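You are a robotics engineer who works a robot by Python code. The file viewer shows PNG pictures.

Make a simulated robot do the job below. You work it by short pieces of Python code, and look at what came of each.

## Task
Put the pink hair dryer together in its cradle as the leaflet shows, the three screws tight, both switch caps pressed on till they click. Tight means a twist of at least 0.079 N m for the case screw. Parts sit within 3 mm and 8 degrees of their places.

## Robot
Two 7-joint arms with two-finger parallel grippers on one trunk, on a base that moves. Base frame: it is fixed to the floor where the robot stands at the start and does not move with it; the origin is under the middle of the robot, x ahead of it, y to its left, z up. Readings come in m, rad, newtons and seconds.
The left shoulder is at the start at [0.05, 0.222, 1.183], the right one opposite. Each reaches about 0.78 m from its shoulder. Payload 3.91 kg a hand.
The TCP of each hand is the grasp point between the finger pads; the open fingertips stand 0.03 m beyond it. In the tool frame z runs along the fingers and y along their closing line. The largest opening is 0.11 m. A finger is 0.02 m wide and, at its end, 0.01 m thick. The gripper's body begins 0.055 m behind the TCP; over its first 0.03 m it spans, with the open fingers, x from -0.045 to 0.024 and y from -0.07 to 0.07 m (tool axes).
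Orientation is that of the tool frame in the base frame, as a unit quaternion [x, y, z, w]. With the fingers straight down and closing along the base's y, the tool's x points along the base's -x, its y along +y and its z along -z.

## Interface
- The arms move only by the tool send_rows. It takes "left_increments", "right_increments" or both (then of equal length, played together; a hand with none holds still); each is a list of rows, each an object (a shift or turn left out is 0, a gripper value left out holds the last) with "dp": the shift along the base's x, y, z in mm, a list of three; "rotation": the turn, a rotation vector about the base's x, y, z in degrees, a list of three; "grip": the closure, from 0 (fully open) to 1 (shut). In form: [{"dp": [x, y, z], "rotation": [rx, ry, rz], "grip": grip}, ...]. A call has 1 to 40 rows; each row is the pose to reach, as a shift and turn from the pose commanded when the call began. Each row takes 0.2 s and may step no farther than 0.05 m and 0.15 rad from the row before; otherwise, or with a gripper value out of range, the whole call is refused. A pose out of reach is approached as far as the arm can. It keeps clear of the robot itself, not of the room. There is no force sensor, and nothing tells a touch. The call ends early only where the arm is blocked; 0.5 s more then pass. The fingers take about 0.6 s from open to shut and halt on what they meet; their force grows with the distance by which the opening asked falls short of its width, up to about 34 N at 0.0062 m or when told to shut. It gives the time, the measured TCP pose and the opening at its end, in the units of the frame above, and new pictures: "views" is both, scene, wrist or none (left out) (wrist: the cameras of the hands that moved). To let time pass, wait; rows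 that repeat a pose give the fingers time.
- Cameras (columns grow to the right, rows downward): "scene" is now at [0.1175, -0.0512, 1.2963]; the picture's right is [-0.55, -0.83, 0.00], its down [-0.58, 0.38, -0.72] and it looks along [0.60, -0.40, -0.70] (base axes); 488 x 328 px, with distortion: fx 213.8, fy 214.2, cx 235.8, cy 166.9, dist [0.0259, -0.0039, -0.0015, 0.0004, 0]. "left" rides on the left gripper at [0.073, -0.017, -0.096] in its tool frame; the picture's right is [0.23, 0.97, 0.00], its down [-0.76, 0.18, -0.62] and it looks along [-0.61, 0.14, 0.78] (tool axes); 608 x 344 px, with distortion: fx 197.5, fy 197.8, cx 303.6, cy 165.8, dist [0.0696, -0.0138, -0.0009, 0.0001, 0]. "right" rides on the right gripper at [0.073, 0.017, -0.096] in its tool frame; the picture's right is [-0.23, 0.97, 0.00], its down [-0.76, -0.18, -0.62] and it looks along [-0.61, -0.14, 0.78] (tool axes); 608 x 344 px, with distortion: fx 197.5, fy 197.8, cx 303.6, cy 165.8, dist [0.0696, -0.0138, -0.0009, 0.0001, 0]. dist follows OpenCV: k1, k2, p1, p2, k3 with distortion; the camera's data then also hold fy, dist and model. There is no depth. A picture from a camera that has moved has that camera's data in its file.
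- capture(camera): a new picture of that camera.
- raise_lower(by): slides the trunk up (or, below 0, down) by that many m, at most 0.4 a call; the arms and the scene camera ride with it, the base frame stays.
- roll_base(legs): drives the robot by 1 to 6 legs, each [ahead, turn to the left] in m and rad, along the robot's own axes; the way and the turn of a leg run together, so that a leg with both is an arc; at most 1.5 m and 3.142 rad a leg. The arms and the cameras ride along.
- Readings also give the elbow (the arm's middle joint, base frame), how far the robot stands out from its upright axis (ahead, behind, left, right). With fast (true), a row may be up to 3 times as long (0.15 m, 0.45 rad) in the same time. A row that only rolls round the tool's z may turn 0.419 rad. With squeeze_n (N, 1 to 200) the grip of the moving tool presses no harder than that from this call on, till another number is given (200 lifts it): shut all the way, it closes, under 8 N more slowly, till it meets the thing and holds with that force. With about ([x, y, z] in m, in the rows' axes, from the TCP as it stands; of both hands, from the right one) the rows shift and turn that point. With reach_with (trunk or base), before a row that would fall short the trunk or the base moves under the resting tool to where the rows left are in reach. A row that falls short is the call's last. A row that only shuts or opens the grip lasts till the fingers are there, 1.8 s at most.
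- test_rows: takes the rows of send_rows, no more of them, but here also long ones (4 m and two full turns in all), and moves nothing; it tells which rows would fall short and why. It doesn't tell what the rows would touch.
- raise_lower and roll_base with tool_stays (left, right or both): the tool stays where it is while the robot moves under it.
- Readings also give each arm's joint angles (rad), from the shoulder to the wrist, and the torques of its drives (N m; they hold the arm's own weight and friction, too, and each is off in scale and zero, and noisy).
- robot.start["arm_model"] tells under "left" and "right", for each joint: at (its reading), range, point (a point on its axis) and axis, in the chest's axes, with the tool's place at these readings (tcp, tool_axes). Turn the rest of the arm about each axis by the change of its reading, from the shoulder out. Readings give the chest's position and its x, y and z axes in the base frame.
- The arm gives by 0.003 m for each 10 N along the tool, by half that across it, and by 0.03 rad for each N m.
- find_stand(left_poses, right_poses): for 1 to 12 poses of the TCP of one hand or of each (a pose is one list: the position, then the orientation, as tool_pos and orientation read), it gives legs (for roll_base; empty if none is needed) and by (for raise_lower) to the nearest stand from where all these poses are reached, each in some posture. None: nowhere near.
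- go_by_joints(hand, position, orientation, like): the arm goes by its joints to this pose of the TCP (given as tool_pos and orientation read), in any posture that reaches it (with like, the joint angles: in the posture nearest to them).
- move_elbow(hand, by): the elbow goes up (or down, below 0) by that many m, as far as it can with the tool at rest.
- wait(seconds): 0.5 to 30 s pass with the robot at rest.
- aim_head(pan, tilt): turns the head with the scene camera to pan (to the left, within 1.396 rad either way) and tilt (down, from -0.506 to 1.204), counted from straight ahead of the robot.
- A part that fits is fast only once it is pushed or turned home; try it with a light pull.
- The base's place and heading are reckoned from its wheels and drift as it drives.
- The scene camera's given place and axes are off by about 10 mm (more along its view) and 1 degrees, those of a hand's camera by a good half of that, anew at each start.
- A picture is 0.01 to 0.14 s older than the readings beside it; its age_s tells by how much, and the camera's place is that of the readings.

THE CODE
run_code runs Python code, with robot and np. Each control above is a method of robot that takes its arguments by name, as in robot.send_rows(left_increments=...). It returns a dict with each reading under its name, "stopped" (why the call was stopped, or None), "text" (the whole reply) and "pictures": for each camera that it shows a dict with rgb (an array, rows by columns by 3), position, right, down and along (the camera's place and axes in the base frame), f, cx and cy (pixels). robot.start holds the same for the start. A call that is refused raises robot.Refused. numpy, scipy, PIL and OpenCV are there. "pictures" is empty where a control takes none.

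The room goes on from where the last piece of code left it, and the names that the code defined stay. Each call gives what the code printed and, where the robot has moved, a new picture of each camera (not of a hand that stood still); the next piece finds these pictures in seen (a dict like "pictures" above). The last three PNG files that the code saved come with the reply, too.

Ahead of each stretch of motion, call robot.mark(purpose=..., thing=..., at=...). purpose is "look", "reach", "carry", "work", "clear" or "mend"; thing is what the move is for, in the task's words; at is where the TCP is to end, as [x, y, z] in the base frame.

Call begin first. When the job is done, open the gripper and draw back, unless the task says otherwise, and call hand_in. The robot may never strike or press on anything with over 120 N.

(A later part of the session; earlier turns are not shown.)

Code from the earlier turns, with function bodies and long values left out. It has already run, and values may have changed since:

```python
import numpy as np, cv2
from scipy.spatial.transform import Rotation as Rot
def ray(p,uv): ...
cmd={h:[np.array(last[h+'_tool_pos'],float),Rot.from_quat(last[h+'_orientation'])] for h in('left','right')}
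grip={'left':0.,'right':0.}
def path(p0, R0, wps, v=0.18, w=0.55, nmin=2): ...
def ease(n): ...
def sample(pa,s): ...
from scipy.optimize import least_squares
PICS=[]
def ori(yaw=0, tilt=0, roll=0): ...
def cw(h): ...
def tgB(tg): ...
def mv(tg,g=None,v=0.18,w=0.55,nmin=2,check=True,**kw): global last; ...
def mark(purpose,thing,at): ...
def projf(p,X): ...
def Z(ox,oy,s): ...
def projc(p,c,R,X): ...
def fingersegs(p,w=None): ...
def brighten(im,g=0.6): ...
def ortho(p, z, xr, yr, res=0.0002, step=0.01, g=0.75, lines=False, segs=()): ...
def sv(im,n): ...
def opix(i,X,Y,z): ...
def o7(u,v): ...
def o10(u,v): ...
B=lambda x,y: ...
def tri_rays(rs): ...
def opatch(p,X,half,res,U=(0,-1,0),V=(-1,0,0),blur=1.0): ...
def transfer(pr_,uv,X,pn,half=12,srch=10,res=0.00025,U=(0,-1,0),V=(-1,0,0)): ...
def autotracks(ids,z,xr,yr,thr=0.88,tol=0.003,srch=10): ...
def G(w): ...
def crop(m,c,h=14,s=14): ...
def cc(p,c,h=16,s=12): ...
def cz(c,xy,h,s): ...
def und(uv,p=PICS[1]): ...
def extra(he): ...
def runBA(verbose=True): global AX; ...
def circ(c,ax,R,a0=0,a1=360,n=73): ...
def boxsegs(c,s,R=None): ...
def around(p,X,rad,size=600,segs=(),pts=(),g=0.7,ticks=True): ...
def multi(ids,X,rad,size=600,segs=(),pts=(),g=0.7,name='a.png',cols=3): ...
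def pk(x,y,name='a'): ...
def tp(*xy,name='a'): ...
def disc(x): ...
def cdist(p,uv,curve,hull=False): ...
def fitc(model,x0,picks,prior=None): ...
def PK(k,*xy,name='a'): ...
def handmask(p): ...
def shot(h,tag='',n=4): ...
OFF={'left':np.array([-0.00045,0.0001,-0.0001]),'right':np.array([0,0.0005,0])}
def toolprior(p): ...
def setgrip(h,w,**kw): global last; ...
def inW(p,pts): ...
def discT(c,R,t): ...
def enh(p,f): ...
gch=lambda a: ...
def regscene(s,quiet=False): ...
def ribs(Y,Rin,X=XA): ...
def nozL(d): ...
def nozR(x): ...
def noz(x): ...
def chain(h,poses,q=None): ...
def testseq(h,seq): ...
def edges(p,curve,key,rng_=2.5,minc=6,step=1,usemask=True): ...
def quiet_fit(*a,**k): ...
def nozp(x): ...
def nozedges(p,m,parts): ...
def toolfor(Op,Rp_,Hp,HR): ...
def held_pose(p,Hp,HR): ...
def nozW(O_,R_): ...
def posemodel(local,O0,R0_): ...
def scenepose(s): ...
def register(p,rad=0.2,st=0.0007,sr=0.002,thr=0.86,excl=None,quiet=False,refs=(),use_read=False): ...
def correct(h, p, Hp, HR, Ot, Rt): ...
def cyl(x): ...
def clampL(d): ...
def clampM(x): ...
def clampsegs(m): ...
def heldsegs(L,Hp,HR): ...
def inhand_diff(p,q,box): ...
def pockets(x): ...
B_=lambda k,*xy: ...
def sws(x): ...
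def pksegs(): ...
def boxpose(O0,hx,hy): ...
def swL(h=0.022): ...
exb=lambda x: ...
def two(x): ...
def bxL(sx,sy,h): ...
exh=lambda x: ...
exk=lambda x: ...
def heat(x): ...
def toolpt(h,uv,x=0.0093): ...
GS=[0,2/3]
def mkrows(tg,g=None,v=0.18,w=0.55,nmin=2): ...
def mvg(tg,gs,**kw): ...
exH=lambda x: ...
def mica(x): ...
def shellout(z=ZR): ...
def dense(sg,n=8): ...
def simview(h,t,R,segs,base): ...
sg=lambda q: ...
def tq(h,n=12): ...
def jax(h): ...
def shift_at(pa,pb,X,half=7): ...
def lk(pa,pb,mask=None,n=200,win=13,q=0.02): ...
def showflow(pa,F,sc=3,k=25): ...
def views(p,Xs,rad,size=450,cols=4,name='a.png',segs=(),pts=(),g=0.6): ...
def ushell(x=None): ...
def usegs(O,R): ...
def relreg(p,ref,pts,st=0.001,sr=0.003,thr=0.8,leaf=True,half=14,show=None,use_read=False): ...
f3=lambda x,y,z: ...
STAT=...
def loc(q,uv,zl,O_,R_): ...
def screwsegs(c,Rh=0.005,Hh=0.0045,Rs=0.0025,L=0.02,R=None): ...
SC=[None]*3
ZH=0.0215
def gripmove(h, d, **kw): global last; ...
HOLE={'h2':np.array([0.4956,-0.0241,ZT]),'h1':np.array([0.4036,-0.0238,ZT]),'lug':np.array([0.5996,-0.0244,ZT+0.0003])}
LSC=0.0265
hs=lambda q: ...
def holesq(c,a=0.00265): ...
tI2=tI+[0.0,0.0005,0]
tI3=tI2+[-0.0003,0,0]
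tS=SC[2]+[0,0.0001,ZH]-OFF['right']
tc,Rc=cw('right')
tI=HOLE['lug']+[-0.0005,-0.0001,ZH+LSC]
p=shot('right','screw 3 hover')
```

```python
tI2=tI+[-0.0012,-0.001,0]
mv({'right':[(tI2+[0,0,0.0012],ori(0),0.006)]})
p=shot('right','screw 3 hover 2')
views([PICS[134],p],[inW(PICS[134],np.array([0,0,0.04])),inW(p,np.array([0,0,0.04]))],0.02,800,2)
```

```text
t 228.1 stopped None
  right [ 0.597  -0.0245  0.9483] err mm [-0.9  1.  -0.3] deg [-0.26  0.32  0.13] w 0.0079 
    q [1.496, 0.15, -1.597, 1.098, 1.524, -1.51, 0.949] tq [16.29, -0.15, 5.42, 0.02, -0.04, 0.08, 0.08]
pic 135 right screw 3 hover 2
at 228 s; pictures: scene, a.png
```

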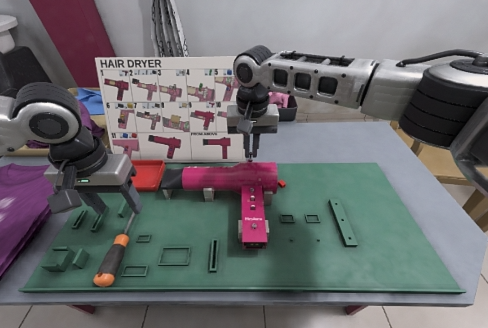

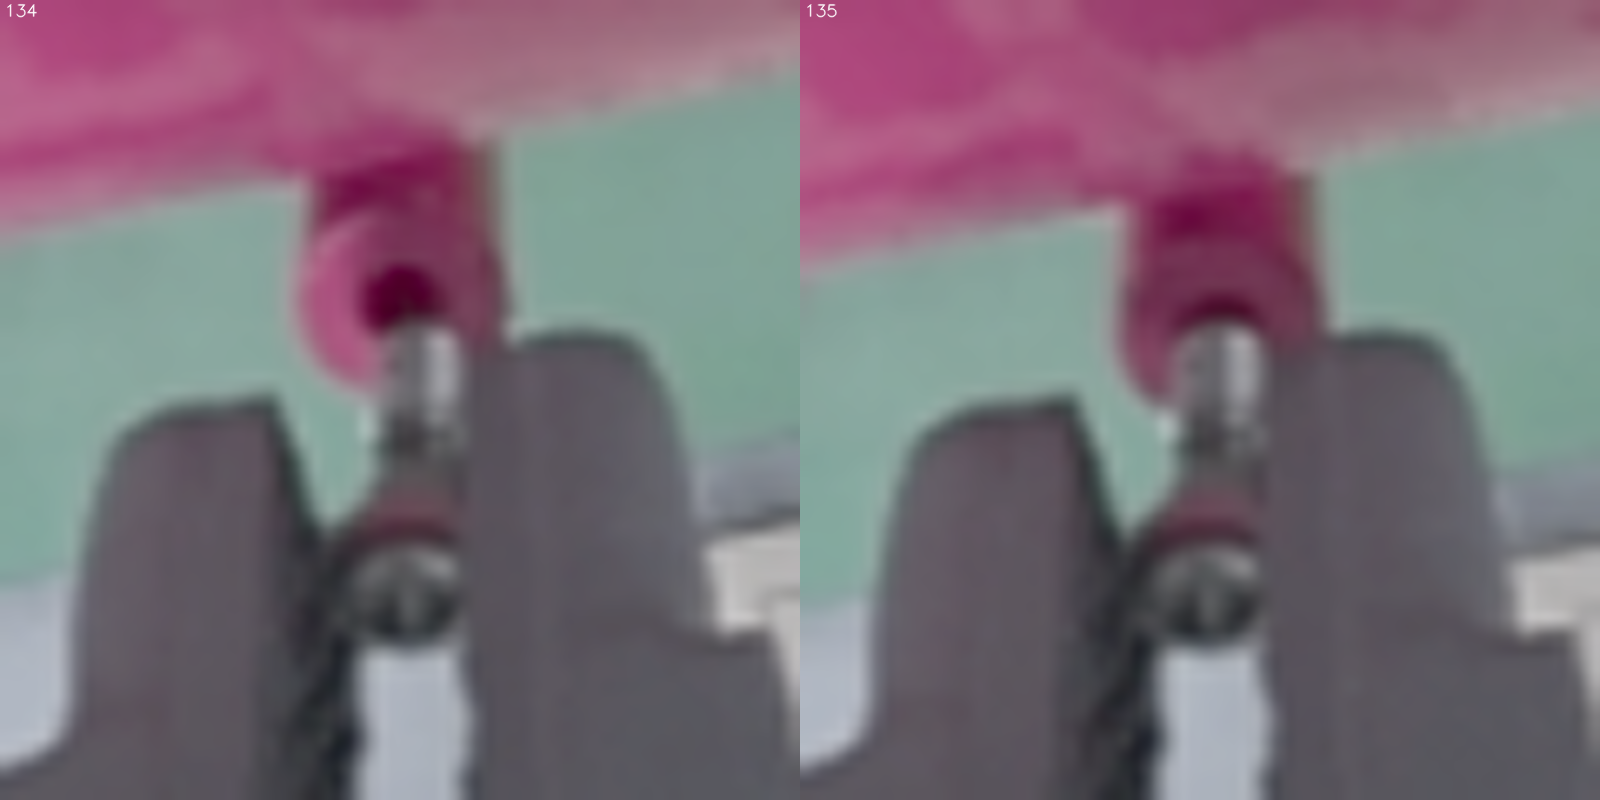

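```python
tI3=tI2+[-0.0003,0,0]
mv({'right':[(tI3+[0,0,-0.0055],ori(0),0.008)]})
p=shot('right','screw 3 entering')
views([PICS[135],p],[inW(PICS[135],np.array([0,0,0.04])),inW(p,np.array([0,0,0.04]))],0.02,800,2)
print(inhand_diff(p,PICS[135],(298,147,310,160)))
```

```text
t 229.5 stopped None
  right [ 0.5965 -0.0235  0.9435] err mm [-1.1  2.   1.6] deg [-0.25  0.21  0.13] w 0.0079 
    q [1.485, 0.15, -1.6, 1.1, 1.515, -1.501, 0.951] tq [15.89, -0.14, 5.36, 0.07, 0.0, 0.03, 0.02]
pic 136 right screw 3 entering
(array([-0.07,  0.11], dtype=float32), 1.0)
at 229 s; pictures: scene, right, a.png
```

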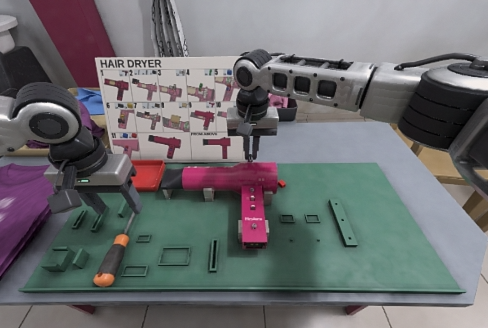

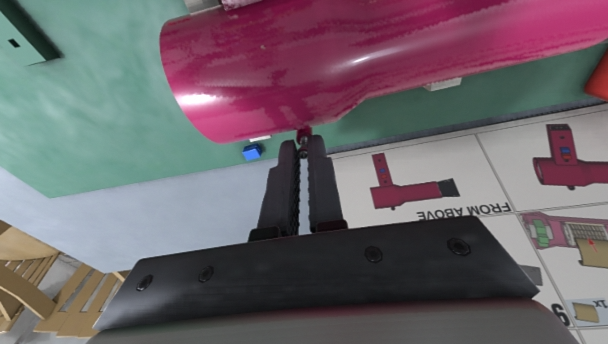

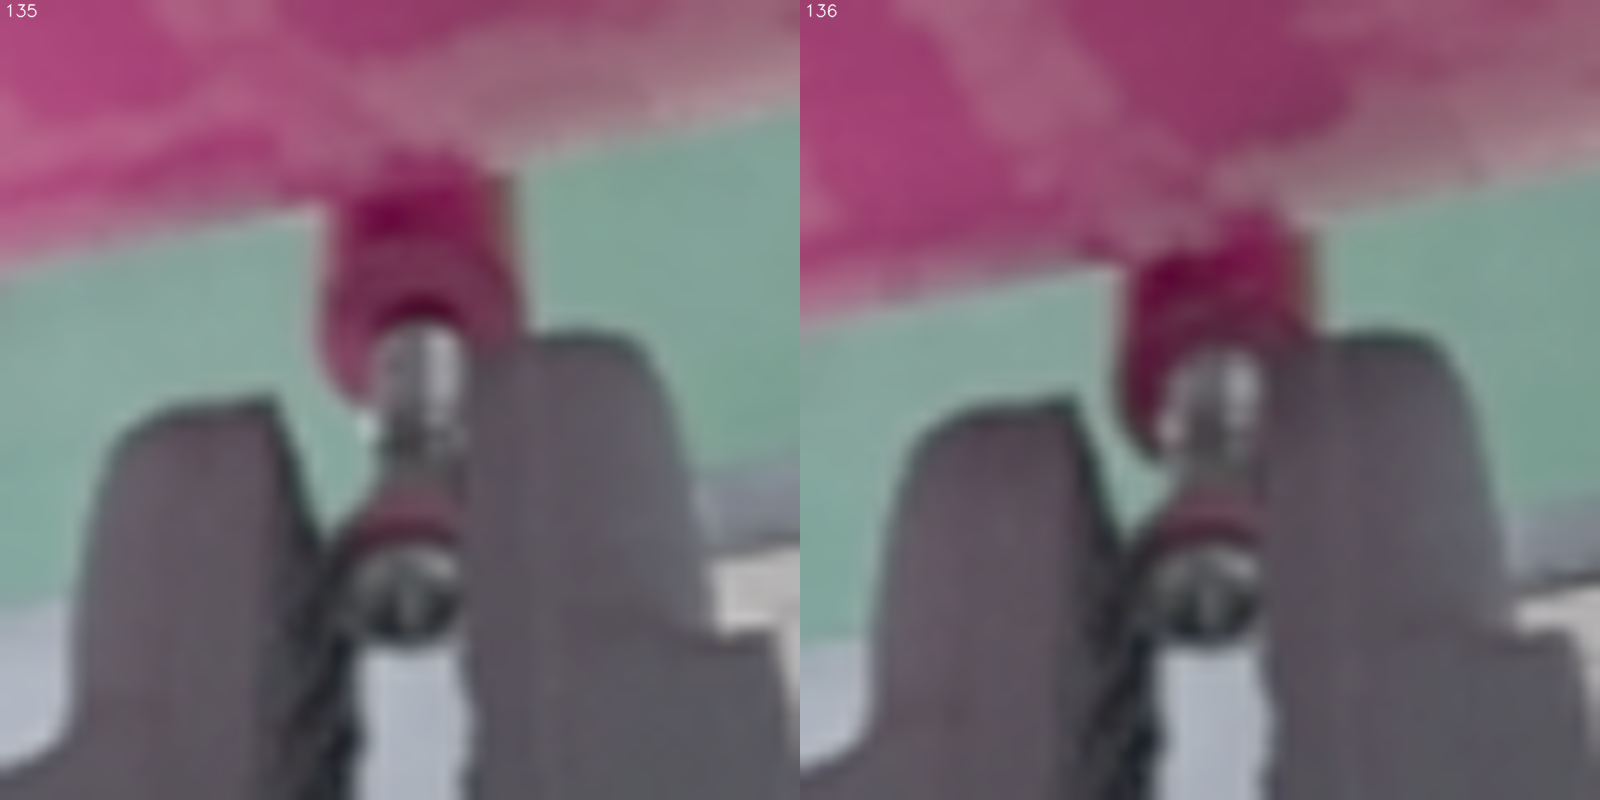

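```python
tI4=tI3+[0.0002,0.0005,-0.013]
mv({'right':[(tI4,ori(0),0.015)]})
mark('clear','case screw',tI4+[0,0,0.01])
setgrip('right',0.022)
p=shot('right','screw 3 let go'); PS3=p
multi([p['id']],inW(p,np.array([0,0,0.028])),0.02,800,name='b.png',segs=screwsegs(HOLE['lug']+[-0.0008,0,0.009],0.0046,0.0036,0.0022,L=0.0054))
multi([13,22,37,45,64,71,77,87,93],(0.41,0.2675,0.848),0.11,600)
```

```text
t 230.6 stopped None
  right [ 0.597  -0.0248  0.9338] err mm [-0.8  0.2 -0.6] deg [-0.26  0.32  0.13] w 0.0079 
    q [1.471, 0.148, -1.604, 1.091, 1.506, -1.489, 0.948] tq [16.17, -1.03, 5.26, -0.06, -0.01, 0.02, 0.03]
t 231.2 stopped None
  right [ 0.597  -0.0248  0.9336] err mm [-0.8  0.2 -0.8] deg [-0.26  0.32  0.13] w 0.0223 
    q [1.471, 0.147, -1.604, 1.091, 1.506, -1.489, 0.946] tq [16.3, -0.71, 5.31, -0.12, 0.03, 0.02, 0.02]
pic 137 right screw 3 let go
at 231 s; pictures: scene, right, b.png, a.png
```

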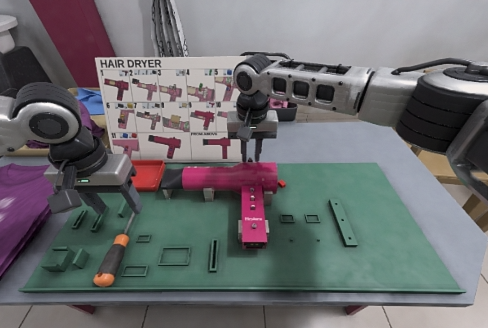

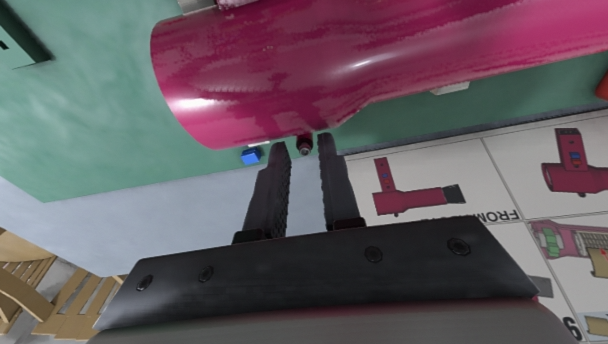

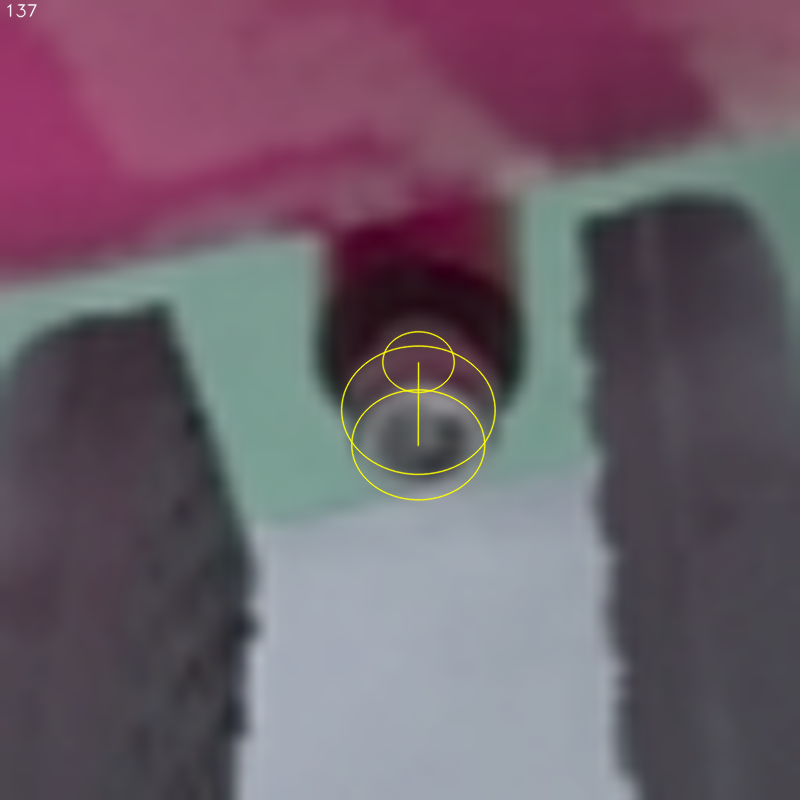

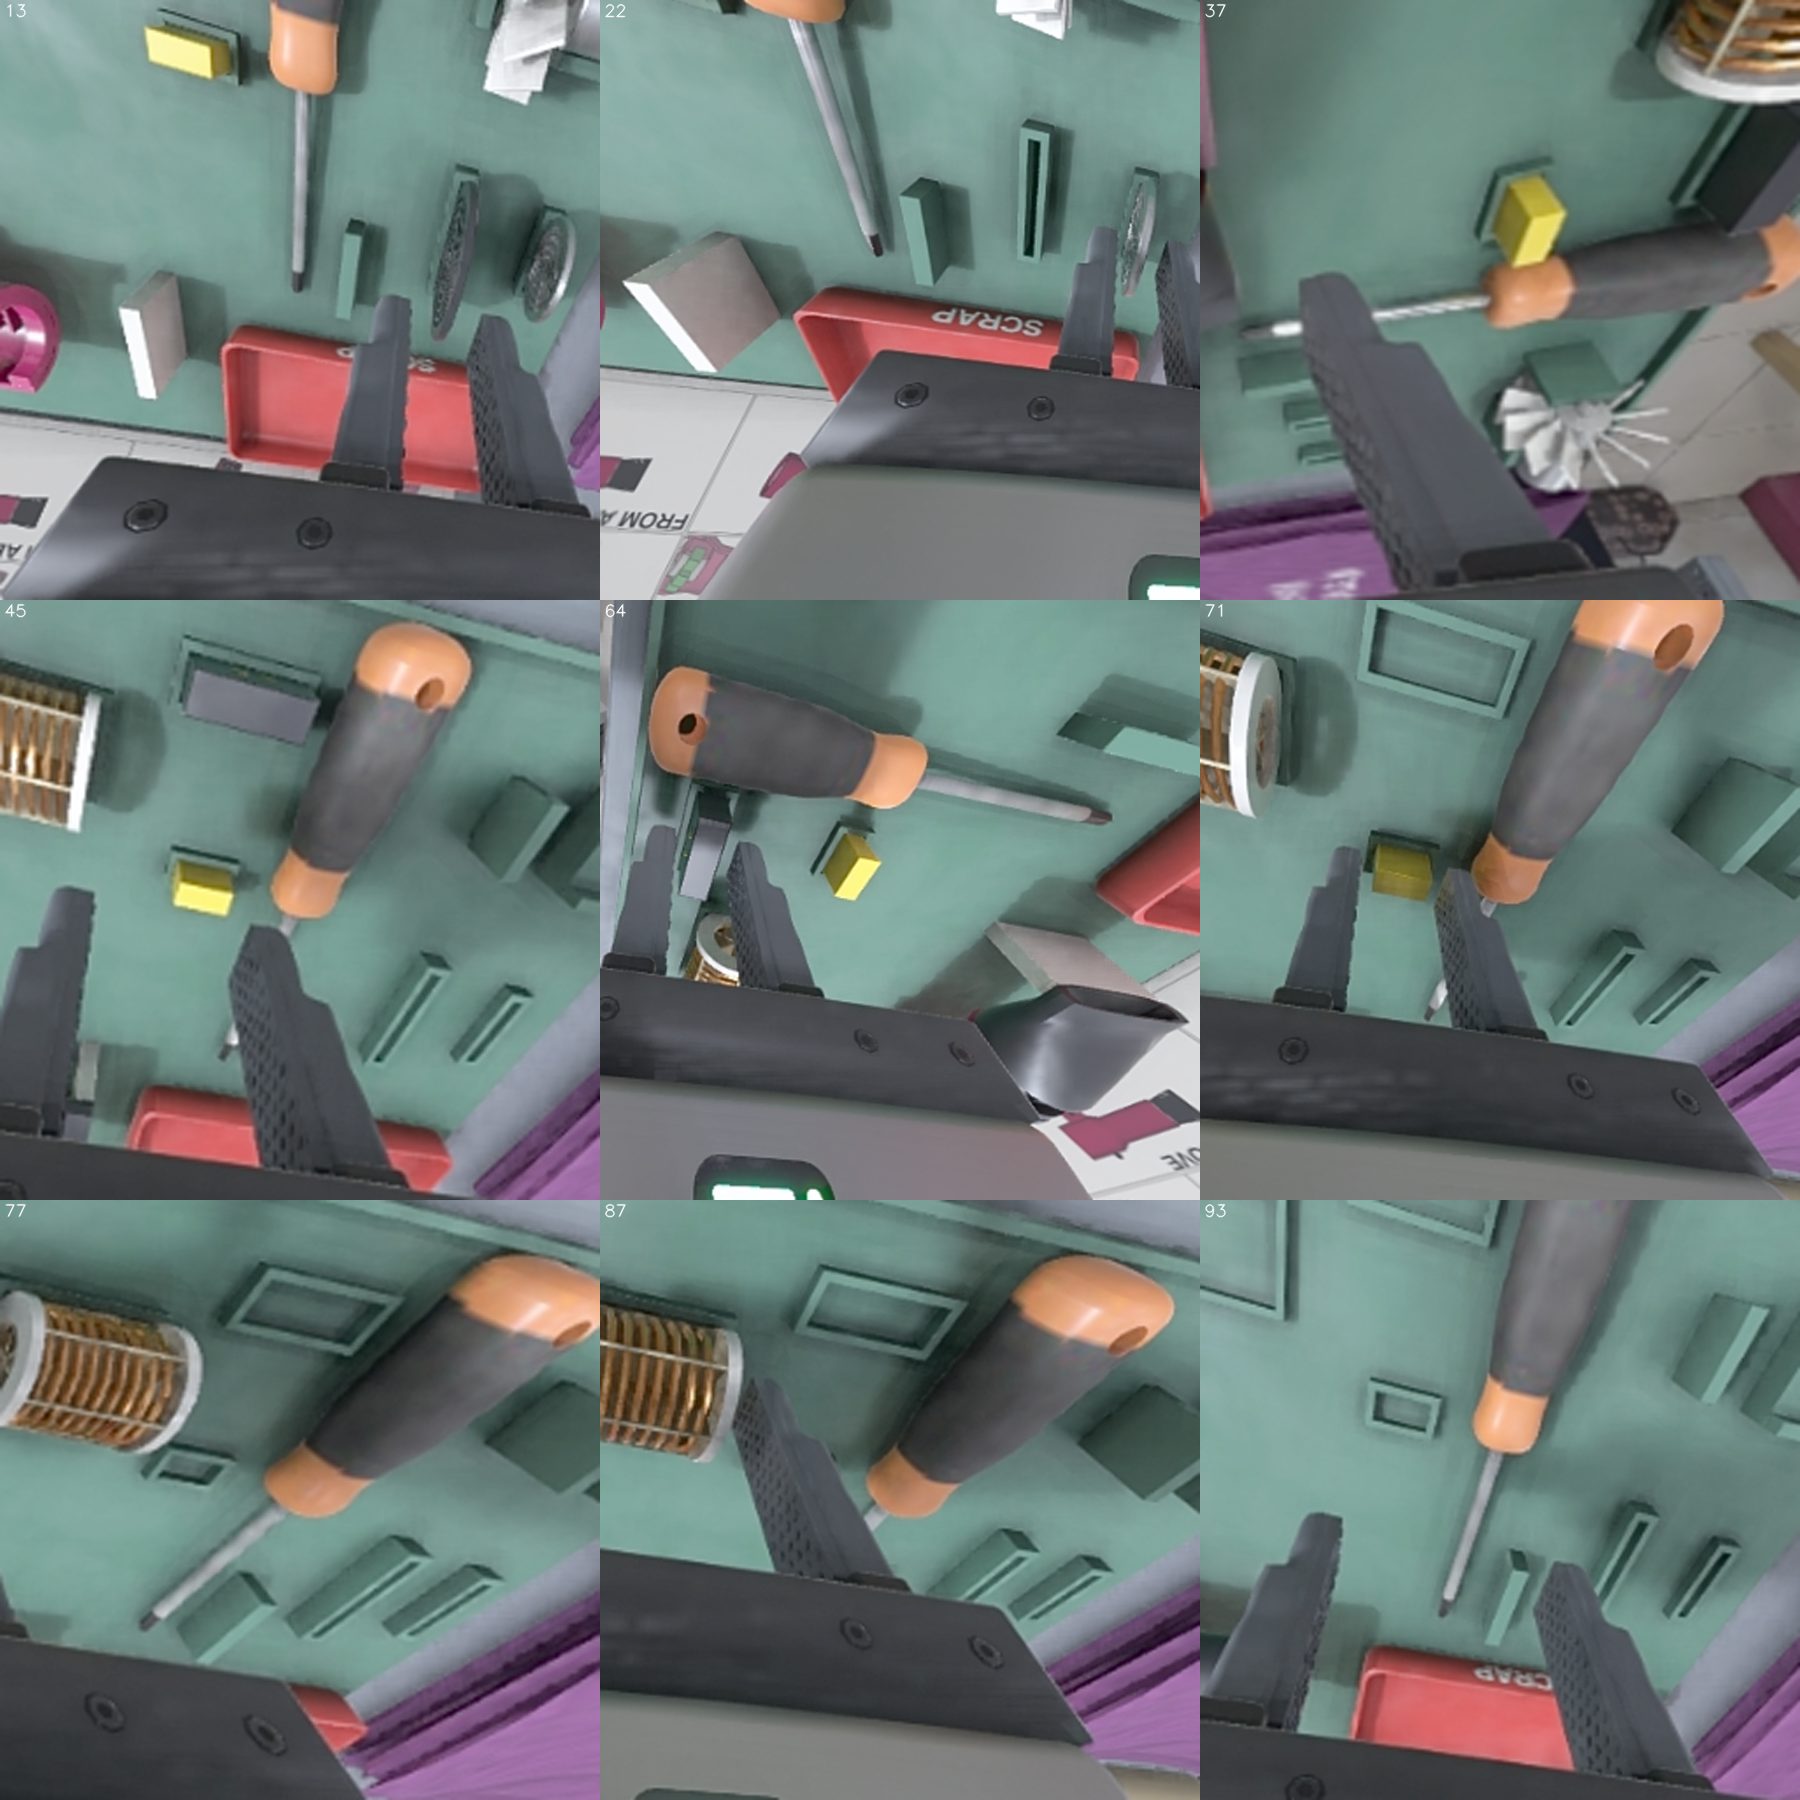

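```python
def sdview(i,z,res=0.0002):
    im=ortho(PICS[i],z,(0.28,0.53),(0.225,0.31),res=res,g=0.7); return im
sv(np.hstack([sdview(i,0.848) for i in (45,64,71,93)]),'a.png')
views([PICS[i] for i in (13,22,37,64,77,93,45,71)],[(0.512,0.267,0.8385)]*8,0.012,name='b.png')
views([PICS[i] for i in (13,22,37,64,77,93,45,87)],[(0.415,0.2677,0.8466)]*8,0.02,name='c.png')
```

```text
at 231 s; pictures: a.png, b.png, c.png
```

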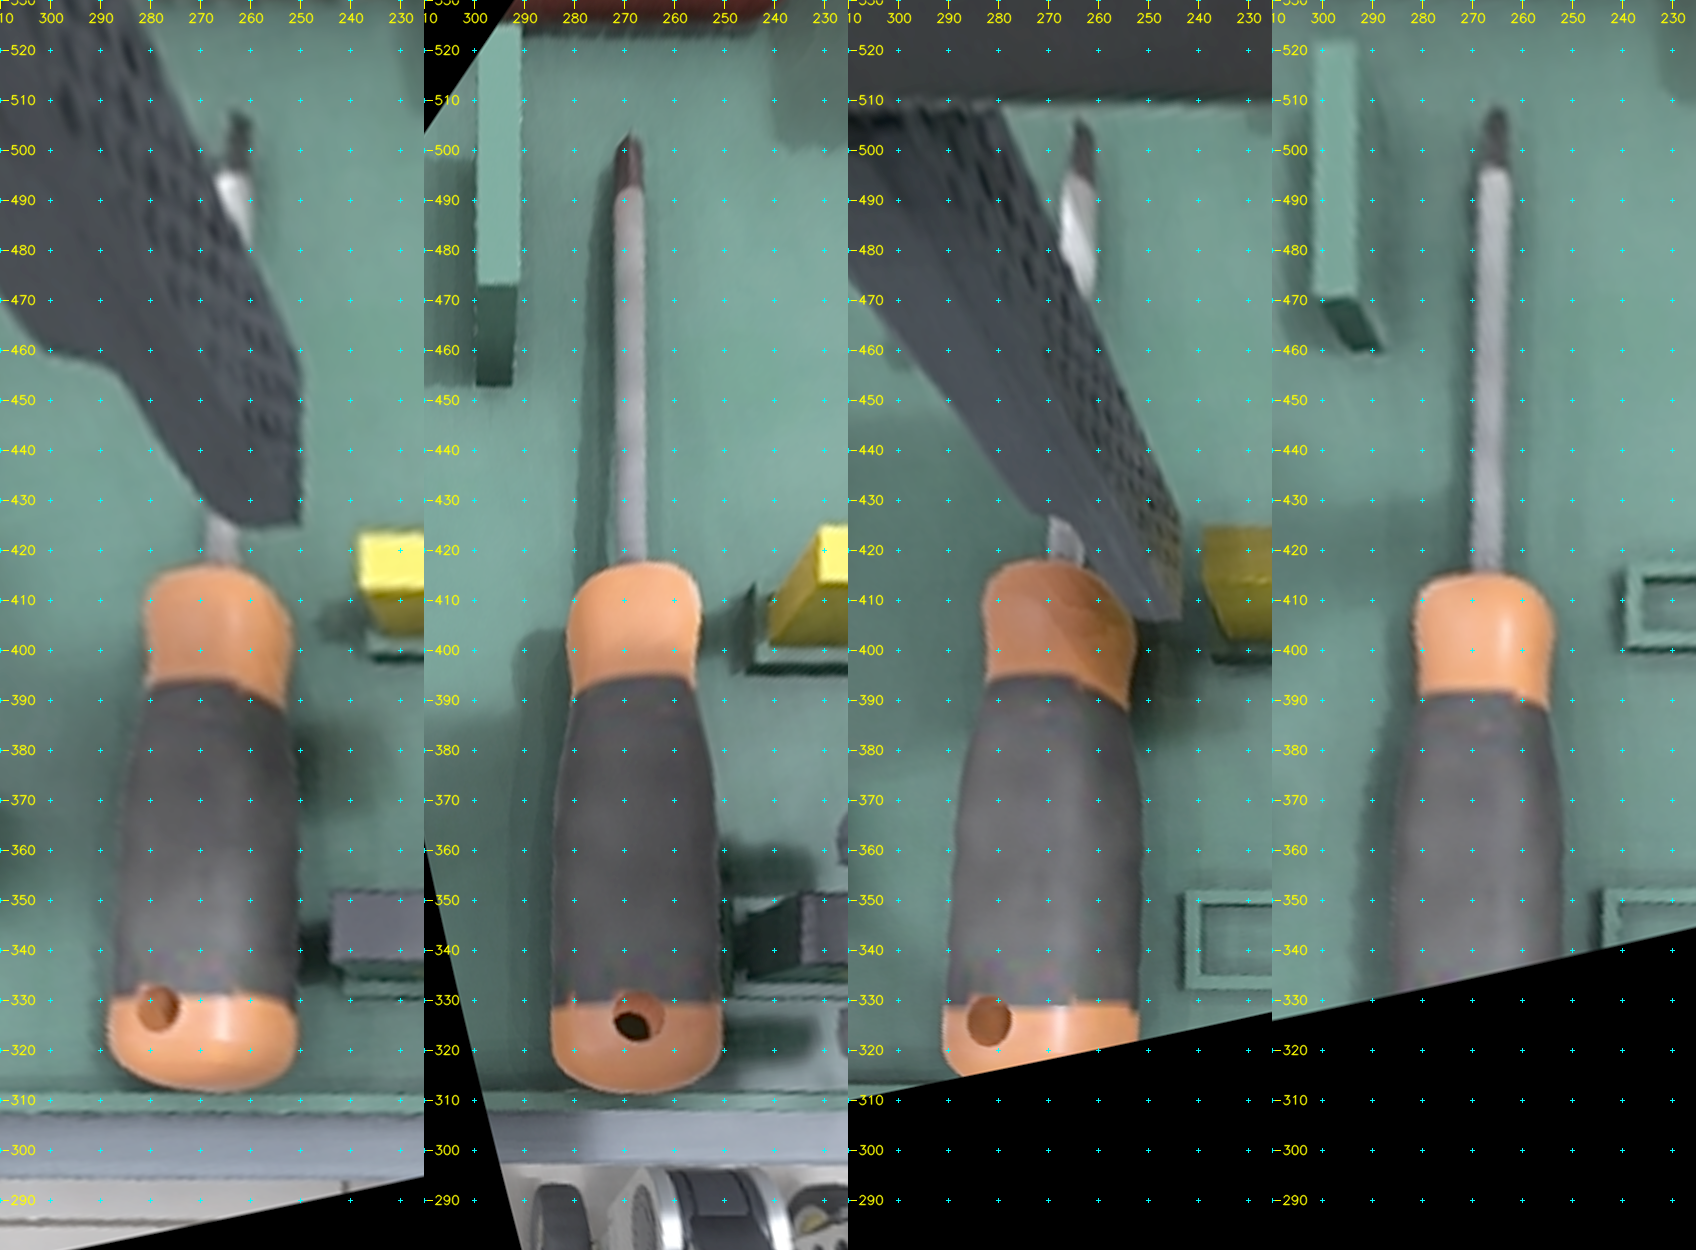

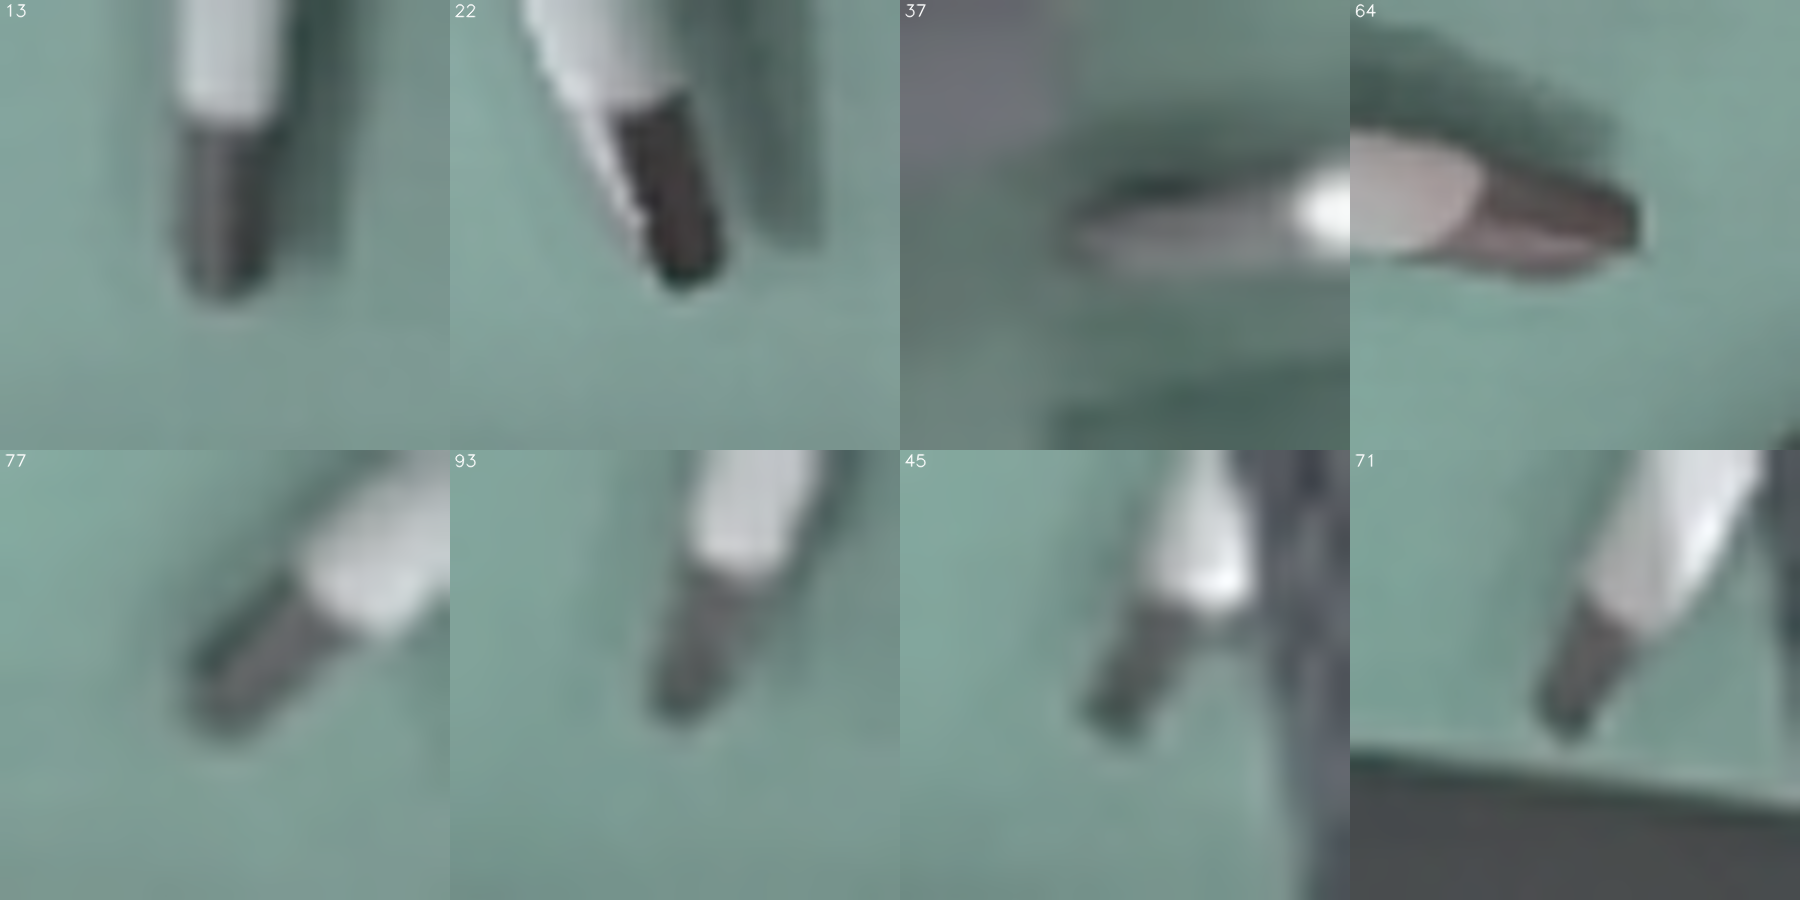

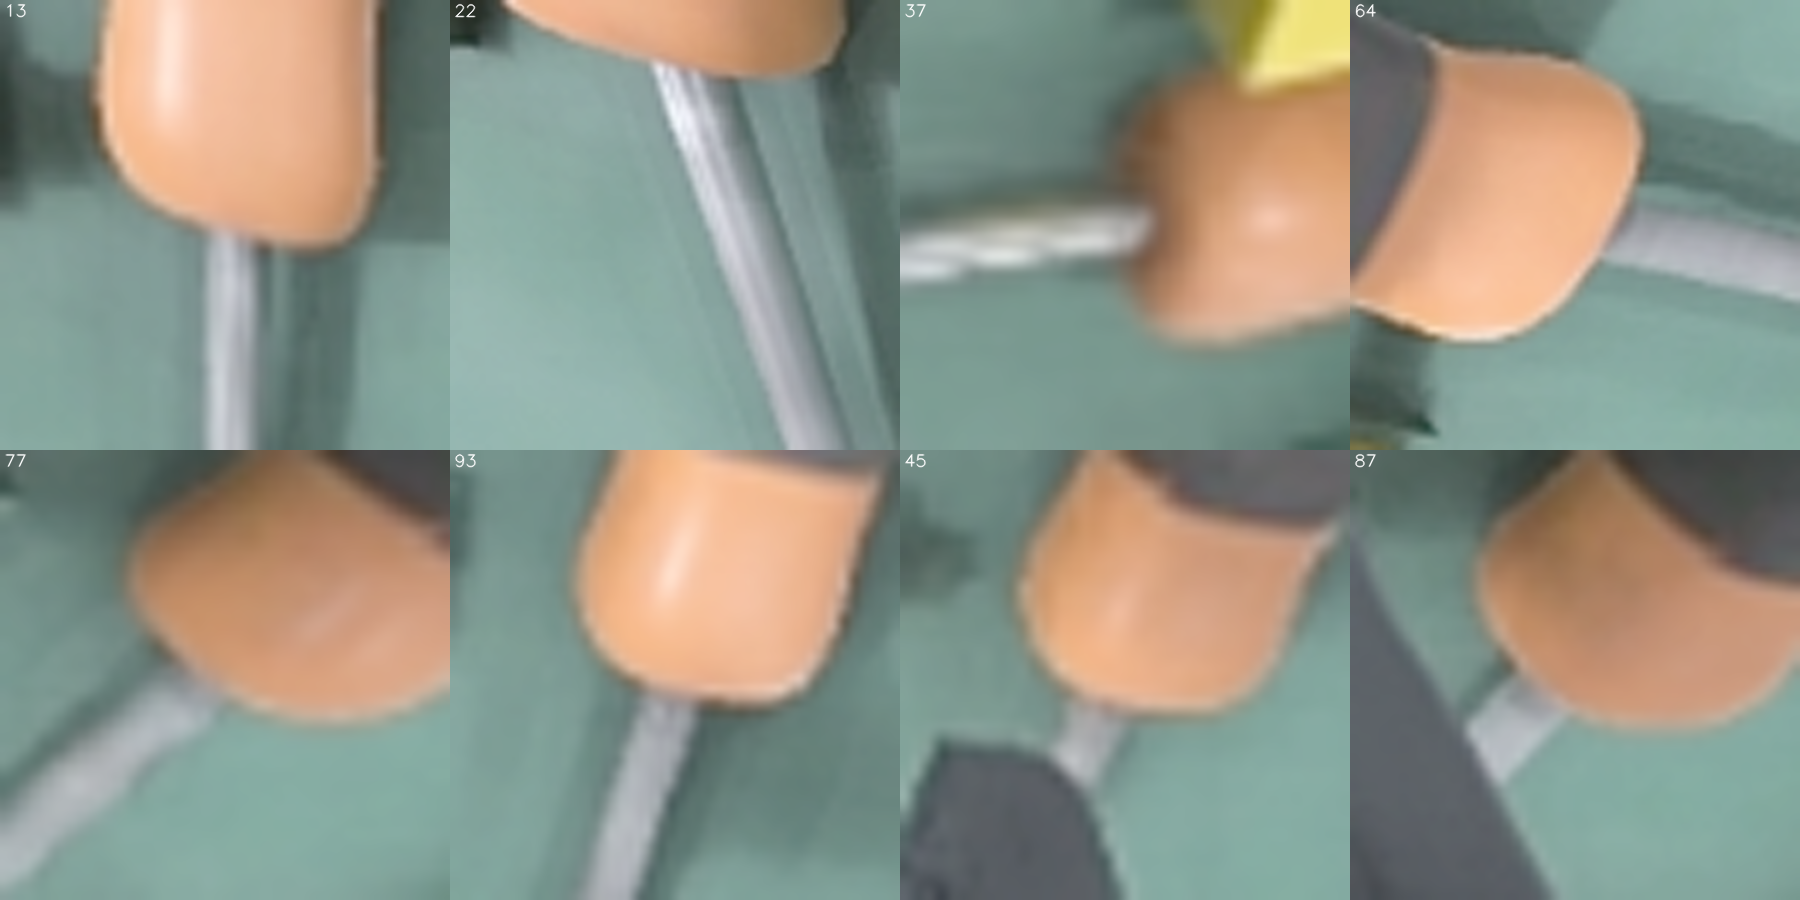

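```python
from scipy.ndimage import map_coordinates, gaussian_filter1d
def sil_edges(p,A,d,ss,rf,chan,rng=3.0,minc=3):
    # A axis point, d unit dir; returns (pixel, s) on both outlines
    a=chan(p['rgb'].astype(np.float32)); out=[]
    if 'mask' not in p: p['mask']=handmask(p)
    for s in ss:
        c=A+d*s; v=c-p['position']; n=np.cross(d,v); n/=np.linalg.norm(n)
        for sg in(-1,1):
            u=projf(p,c+sg*n*rf(s))[0]; t=projf(p,c+d*0.001+sg*n*rf(s+0.001))[0]-u; t/=np.linalg.norm(t); nn=np.array([-t[1],t[0]])
            if np.dot(nn,u-projf(p,c)[0])<0: nn=-nn
            if not(4<u[0]<603 and 4<u[1]<339): continue
            if not p['mask'][int(u[1]),int(u[0])]: continue
            k=np.arange(-rng,rng+.01,.125); pr=sum(map_coordinates(a,[u[1]+k*nn[1]+o*t[1],u[0]+k*nn[0]+o*t[0]],order=1) for o in(-.7,0,.7))/3
            g=gaussian_filter1d(pr,5,order=1)*8; j=np.argmax(g[4:-4])+4
            if g[j]>minc and 4<j<len(k)-5: out.append((p,u+k[j]*nn,s))
    return out
def raydist(p,uv,A,d):
    o,r=ray(p,tuple(uv)); n=np.cross(r,d); nn=np.linalg.norm(n); dist=abs(np.dot(A-o,n))/nn
    w=A-o; b=np.dot(r,d)/np.linalg.norm(r); rr=r/np.linalg.norm(r); s=(b*np.dot(w,rr)-np.dot(w,d))/(1-b*b)
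    return dist,s
green=lambda a:(a[...,1]-a[...,0])/(a.sum(2)+30)*300
lum=lambda a:-a[...,0]
ST=np.array([-0.096,-0.088,-0.075,-0.06,-0.045,-0.033,-0.022,-0.012]); r0=np.array([16.3,16.6,16.5,16.2,15.3,13.8,12.5,13.2])
def axis_(x): 
    d=np.array([1,np.tan(np.radians(x[2])),-np.tan(np.radians(x[3]))]); return np.array([0.415,x[0]/1e3,x[1]/1e3]),d/np.linalg.norm(d)
x=np.array([267.7,846.6,-0.4,4.0,3.0,*r0])
for it in range(2):
    A,d=axis_(x); E=[]
    for i in (13,22,45,64,71,77,87,93):
        E+=[e+('h',) for e in sil_edges(PICS[i],A,d,np.arange(-0.094,-0.012,0.004),lambda s:np.interp(s,ST,x[5:])/1e3,green)]
        E+=[e+('s',) for e in sil_edges(PICS[i],A,d,np.arange(0.012,0.082,0.005),lambda s:x[4]/1e3,green,2.5,2)]
    def f(x):
        A,d=axis_(x); o=[]
        for p_,uv,s,k in E:
            ds,s_=raydist(p_,uv,A,d); o.append(ds*1e3-(np.interp(s_,ST,x[5:]) if k=='h' else x[4]))
        return np.array(o)/0.3
    S_=least_squares(f,x,loss='cauchy'); x=S_.x; print(np.round(x,2),len(E),np.median(np.abs(S_.fun))*0.3)
xSD=x; Asd,dsd=axis_(x)
tipW=tp((222,296),(688,284),(1075,232),(1636,230),(210,730),(678,715),(1110,732),(1562,732),name='b'); print('tip s',np.dot(tipW-Asd,dsd),np.round((tipW-Asd-dsd*np.dot(tipW-Asd,dsd))*1e3,1))
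for i in (13,22,45,64,71,77,87,93): print(i,[np.round(np.mean([r*0.3 for r,e in zip(S_.fun,E) if e[0]['id']==i and e[3]==k] or [0]),2) for k in 'hs'],end=' ')
```

```text
code152:9: RuntimeWarning: invalid value encountered in divide
  u=projf(p,c+sg*n*rf(s))[0]; t=projf(p,c+d*0.001+sg*n*rf(s+0.001))[0]-u; t/=np.linalg.norm(t); nn=np.array([-t[1],t[0]])
[267.85 844.88  -0.62   3.64   3.16  16.63  16.68  16.32  16.15  15.56  13.64  12.63  13.58] 386 0.23537288302684933
[267.87 844.4   -0.64   3.12   3.18  17.11  16.55  16.59  16.4   15.89  13.68  12.83  13.3 ] 399 0.2891834876311954
[515.7 267.  838.6] [[0.1, -0.0], [0.1, 0.2], [-0.0, 0.4], [-0.3, 1.3], [-0.4, -0.3], [-0.2, 0.3], [0.8, 0.1], [-0.1, -0.9]]
tip s 0.1008294578151302 [-0.   0.2 -0.3]
13 [np.float64(-0.12), np.float64(-0.11)] 22 [np.float64(0.0), np.float64(-0.43)] 45 [np.float64(0.53), np.float64(0.0)] 64 [np.float64(-0.26), np.float64(-0.08)] 71 [np.float64(0.25), np.float64(0.12)] 77 [np.float64(-0.46), np.float64(0.08)] 87 [np.float64(0.05), np.float64(0.0)] 93 [np.float64(0.19), np.float64(0.2)]
at 231 s; pictures: none, as the robot has not moved
```

```python
PIT=3.6
Rsd=ori(-0.55,90-PIT)*Rot.from_euler('z',180,degrees=True)   # camera on top
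tsd=np.array([0.335,0.2687,0.8500])
print(np.round(Rsd.as_matrix(),3))
def LR(tilt,roll,yaw=0): return ori(yaw,tilt)*Rot.from_euler('z',roll,degrees=True)
seqL=[(np.array([0.45,0.28,0.965]),LR(15,55)),(np.array([0.465,0.31,0.955]),LR(40,115)),(np.array([0.45,0.32,0.945]),LR(65,165)),(np.array([0.39,0.30,0.935]),LR(82,180)),(np.array([0.335,0.272,0.915]),Rsd),(tsd,Rsd)]
chain('left',seqL)
testseq('left',seqL)
tRo=np.array([0.465,-0.16,0.905]); RRo=ori(0,0,15)
segsR=[circ(HOLE[k]+[0,0,0.009],(0,0,1),0.0046) for k in HOLE]+dense(shellout())+[[HOLE['h2'],HOLE['h2']+[0,0,0.1]],[HOLE['h1'],HOLE['h1']+[0,0,0.1]],[HOLE['lug'],HOLE['lug']+[0,0,0.1]]]
ims=[simview('right',t,R,segsR,126) for t,R in [(tRo,RRo),((0.465,-0.15,0.90),ori(0,0,22)),((0.65,-0.16,0.91),ori(0,0,15)),((0.65,-0.165,0.915),ori(0,0,22))]]
sv(cv2.resize(np.vstack([np.hstack(ims[:2]),np.hstack(ims[2:])]),None,fx=1.4,fy=1.4),'a.png')
```

```text
[[ 0.063 -0.01   0.998]
 [-0.001 -1.    -0.01 ]
 [ 0.998  0.    -0.063]]
[0.45  0.28  0.965] [ 1.42  1.29 -1.54  2.24  1.25 -1.36  0.02] err 0.0000 margin 0.27
[0.465 0.31  0.955] [ 1.32  1.5  -1.67  2.38  0.65 -0.98 -0.83] err 0.0000 margin 0.13
[0.45  0.32  0.945] [ 1.11  1.58 -1.88  2.42 -0.44 -0.88 -1.03] err 0.0001 margin 0.09
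[0.39  0.3   0.935] [ 0.86  1.47 -2.08  2.41 -1.14 -1.32 -0.97] err 0.0000 margin 0.11
[0.335 0.272 0.915] [ 0.67  1.3  -2.17  2.36 -1.37 -1.61 -1.  ] err 0.0000 margin 0.16
[0.335 0.269 0.85 ] [ 0.58  1.11 -2.15  2.11 -1.34 -1.69 -0.9 ] err 0.0000 margin 0.32
left hand would fall short: row 5 (row 5: the arm would meet the robot's body; short by 0.044 m and 4.224 rad; another posture of the arm reaches the last pose; with reach_with the robot looks for a place from which the rows are in reach)
at 231 s; pictures: scene, a.png
```

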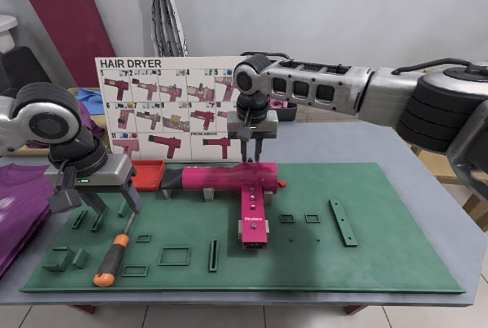

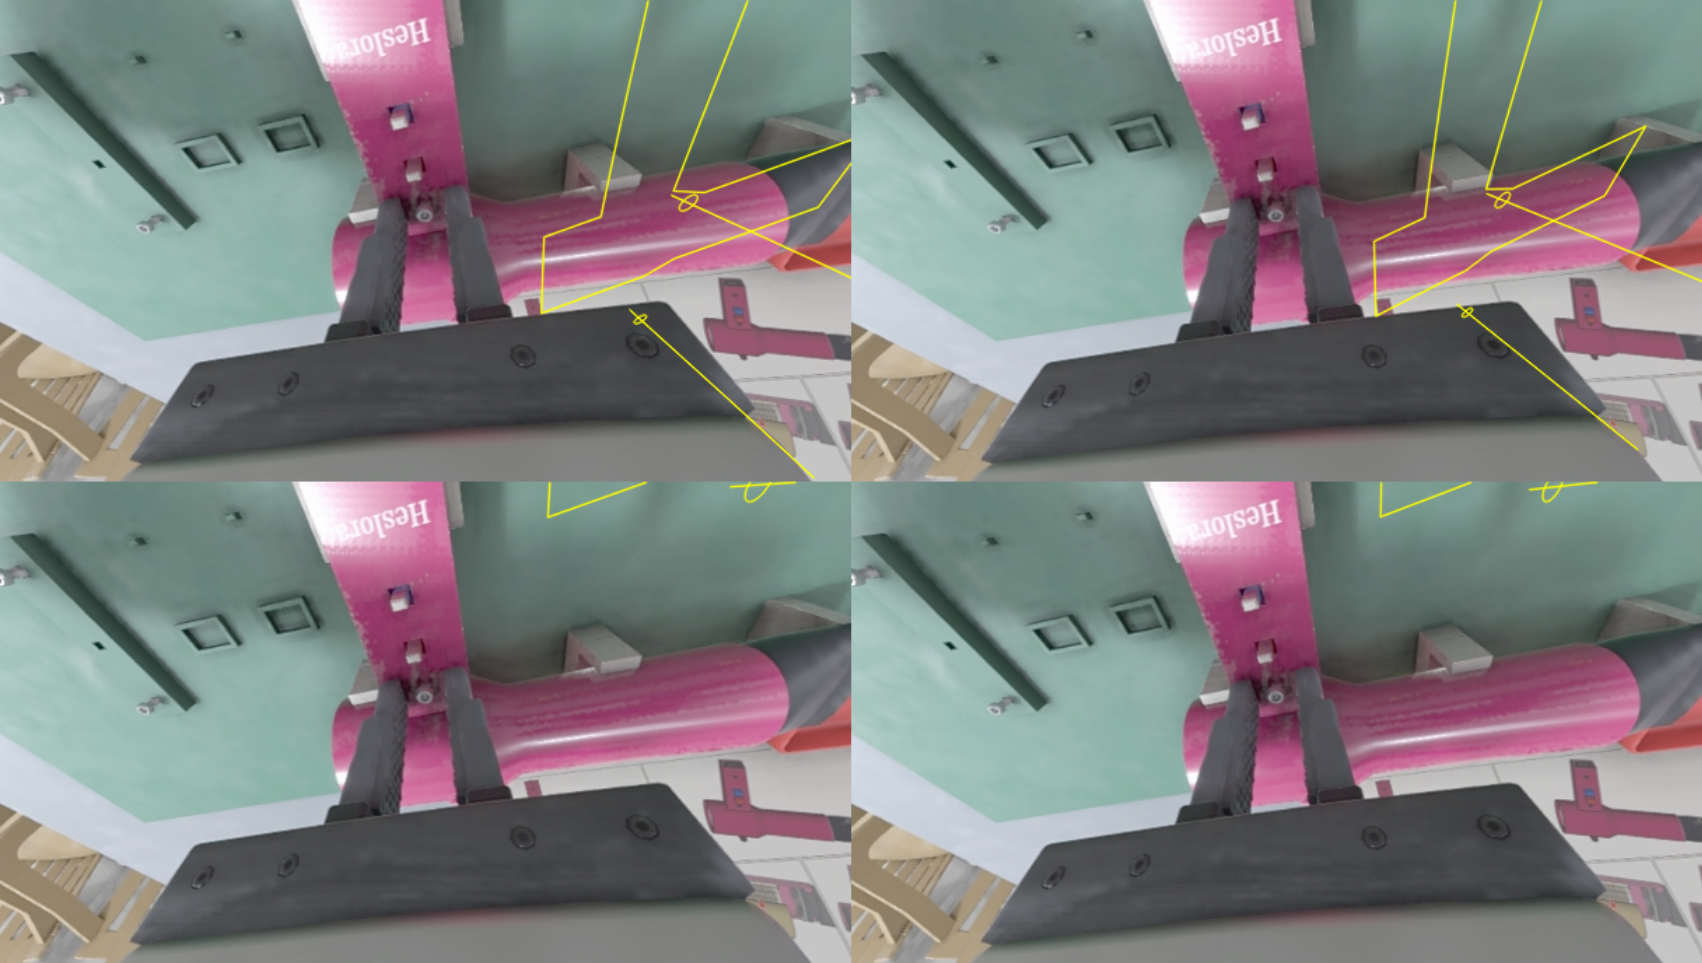

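```python
def unwrap_rv(rv,prev):
    a=np.linalg.norm(rv)
    if a<1e-6:
        k=np.round(np.linalg.norm(prev)/(2*np.pi)); return rv+(prev/np.linalg.norm(prev)*2*np.pi*k if k else 0)
    return min([rv/a*(a+2*np.pi*k) for k in(-2,-1,0,1)],key=lambda v:np.linalg.norm(v-prev))
def mkrows(tg,g=None,v=0.18,w=0.55,nmin=2):
    pas={h:path(*cmd[h],wp,v,w) for h,wp in tg.items()}
    T=max(p[2][-1] for p in pas.values()); n=nmin
    while ease(n)[1]*0.2<T and n<40: n+=1
    ss=ease(n)[0]; out={}
    for h,pa in pas.items():
        rows=[]; prev=np.zeros(3)
        for s in ss:
            p,R=sample(pa,min(s,1)); prev=unwrap_rv((R*cmd[h][1].inv()).as_rotvec(),prev); row={'dp':((p-cmd[h][0])*1000).tolist(),'rotation':np.degrees(prev).tolist()}
            if g and h in g: row['grip']=float(grip[h]+(g[h]-grip[h])*np.clip((s-GS[0])/(GS[1]-GS[0]),0,1))
            rows.append(row)
        out[h+'_increments']=rows
    return out
rows=mkrows(tgB({'left':seqL}),w=0.7); print(len(rows['left_increments'])); print(robot.test_rows(**rows)['text'])
rows=mkrows(tgB({'left':seqL[:-1]}),w=0.7); print(len(rows['left_increments'])); print(robot.test_rows(**rows)['text'])
ims=[simview('right',t,R,segsR,126) for t,R in [((0.425,-0.155,0.905),ori(0,0,18)),((0.44,-0.15,0.905),ori(12,0,18)),((0.59,-0.165,0.925),ori(0,0,18)),((0.615,-0.165,0.92),ori(15,0,18))]]
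sv(cv2.resize(np.vstack([np.hstack(ims[:2]),np.hstack(ims[2:])]),None,fx=1.4,fy=1.4),'a.png')
```

```text
31
every row is in reach
29
every row is in reach
at 231 s; pictures: scene, a.png
```

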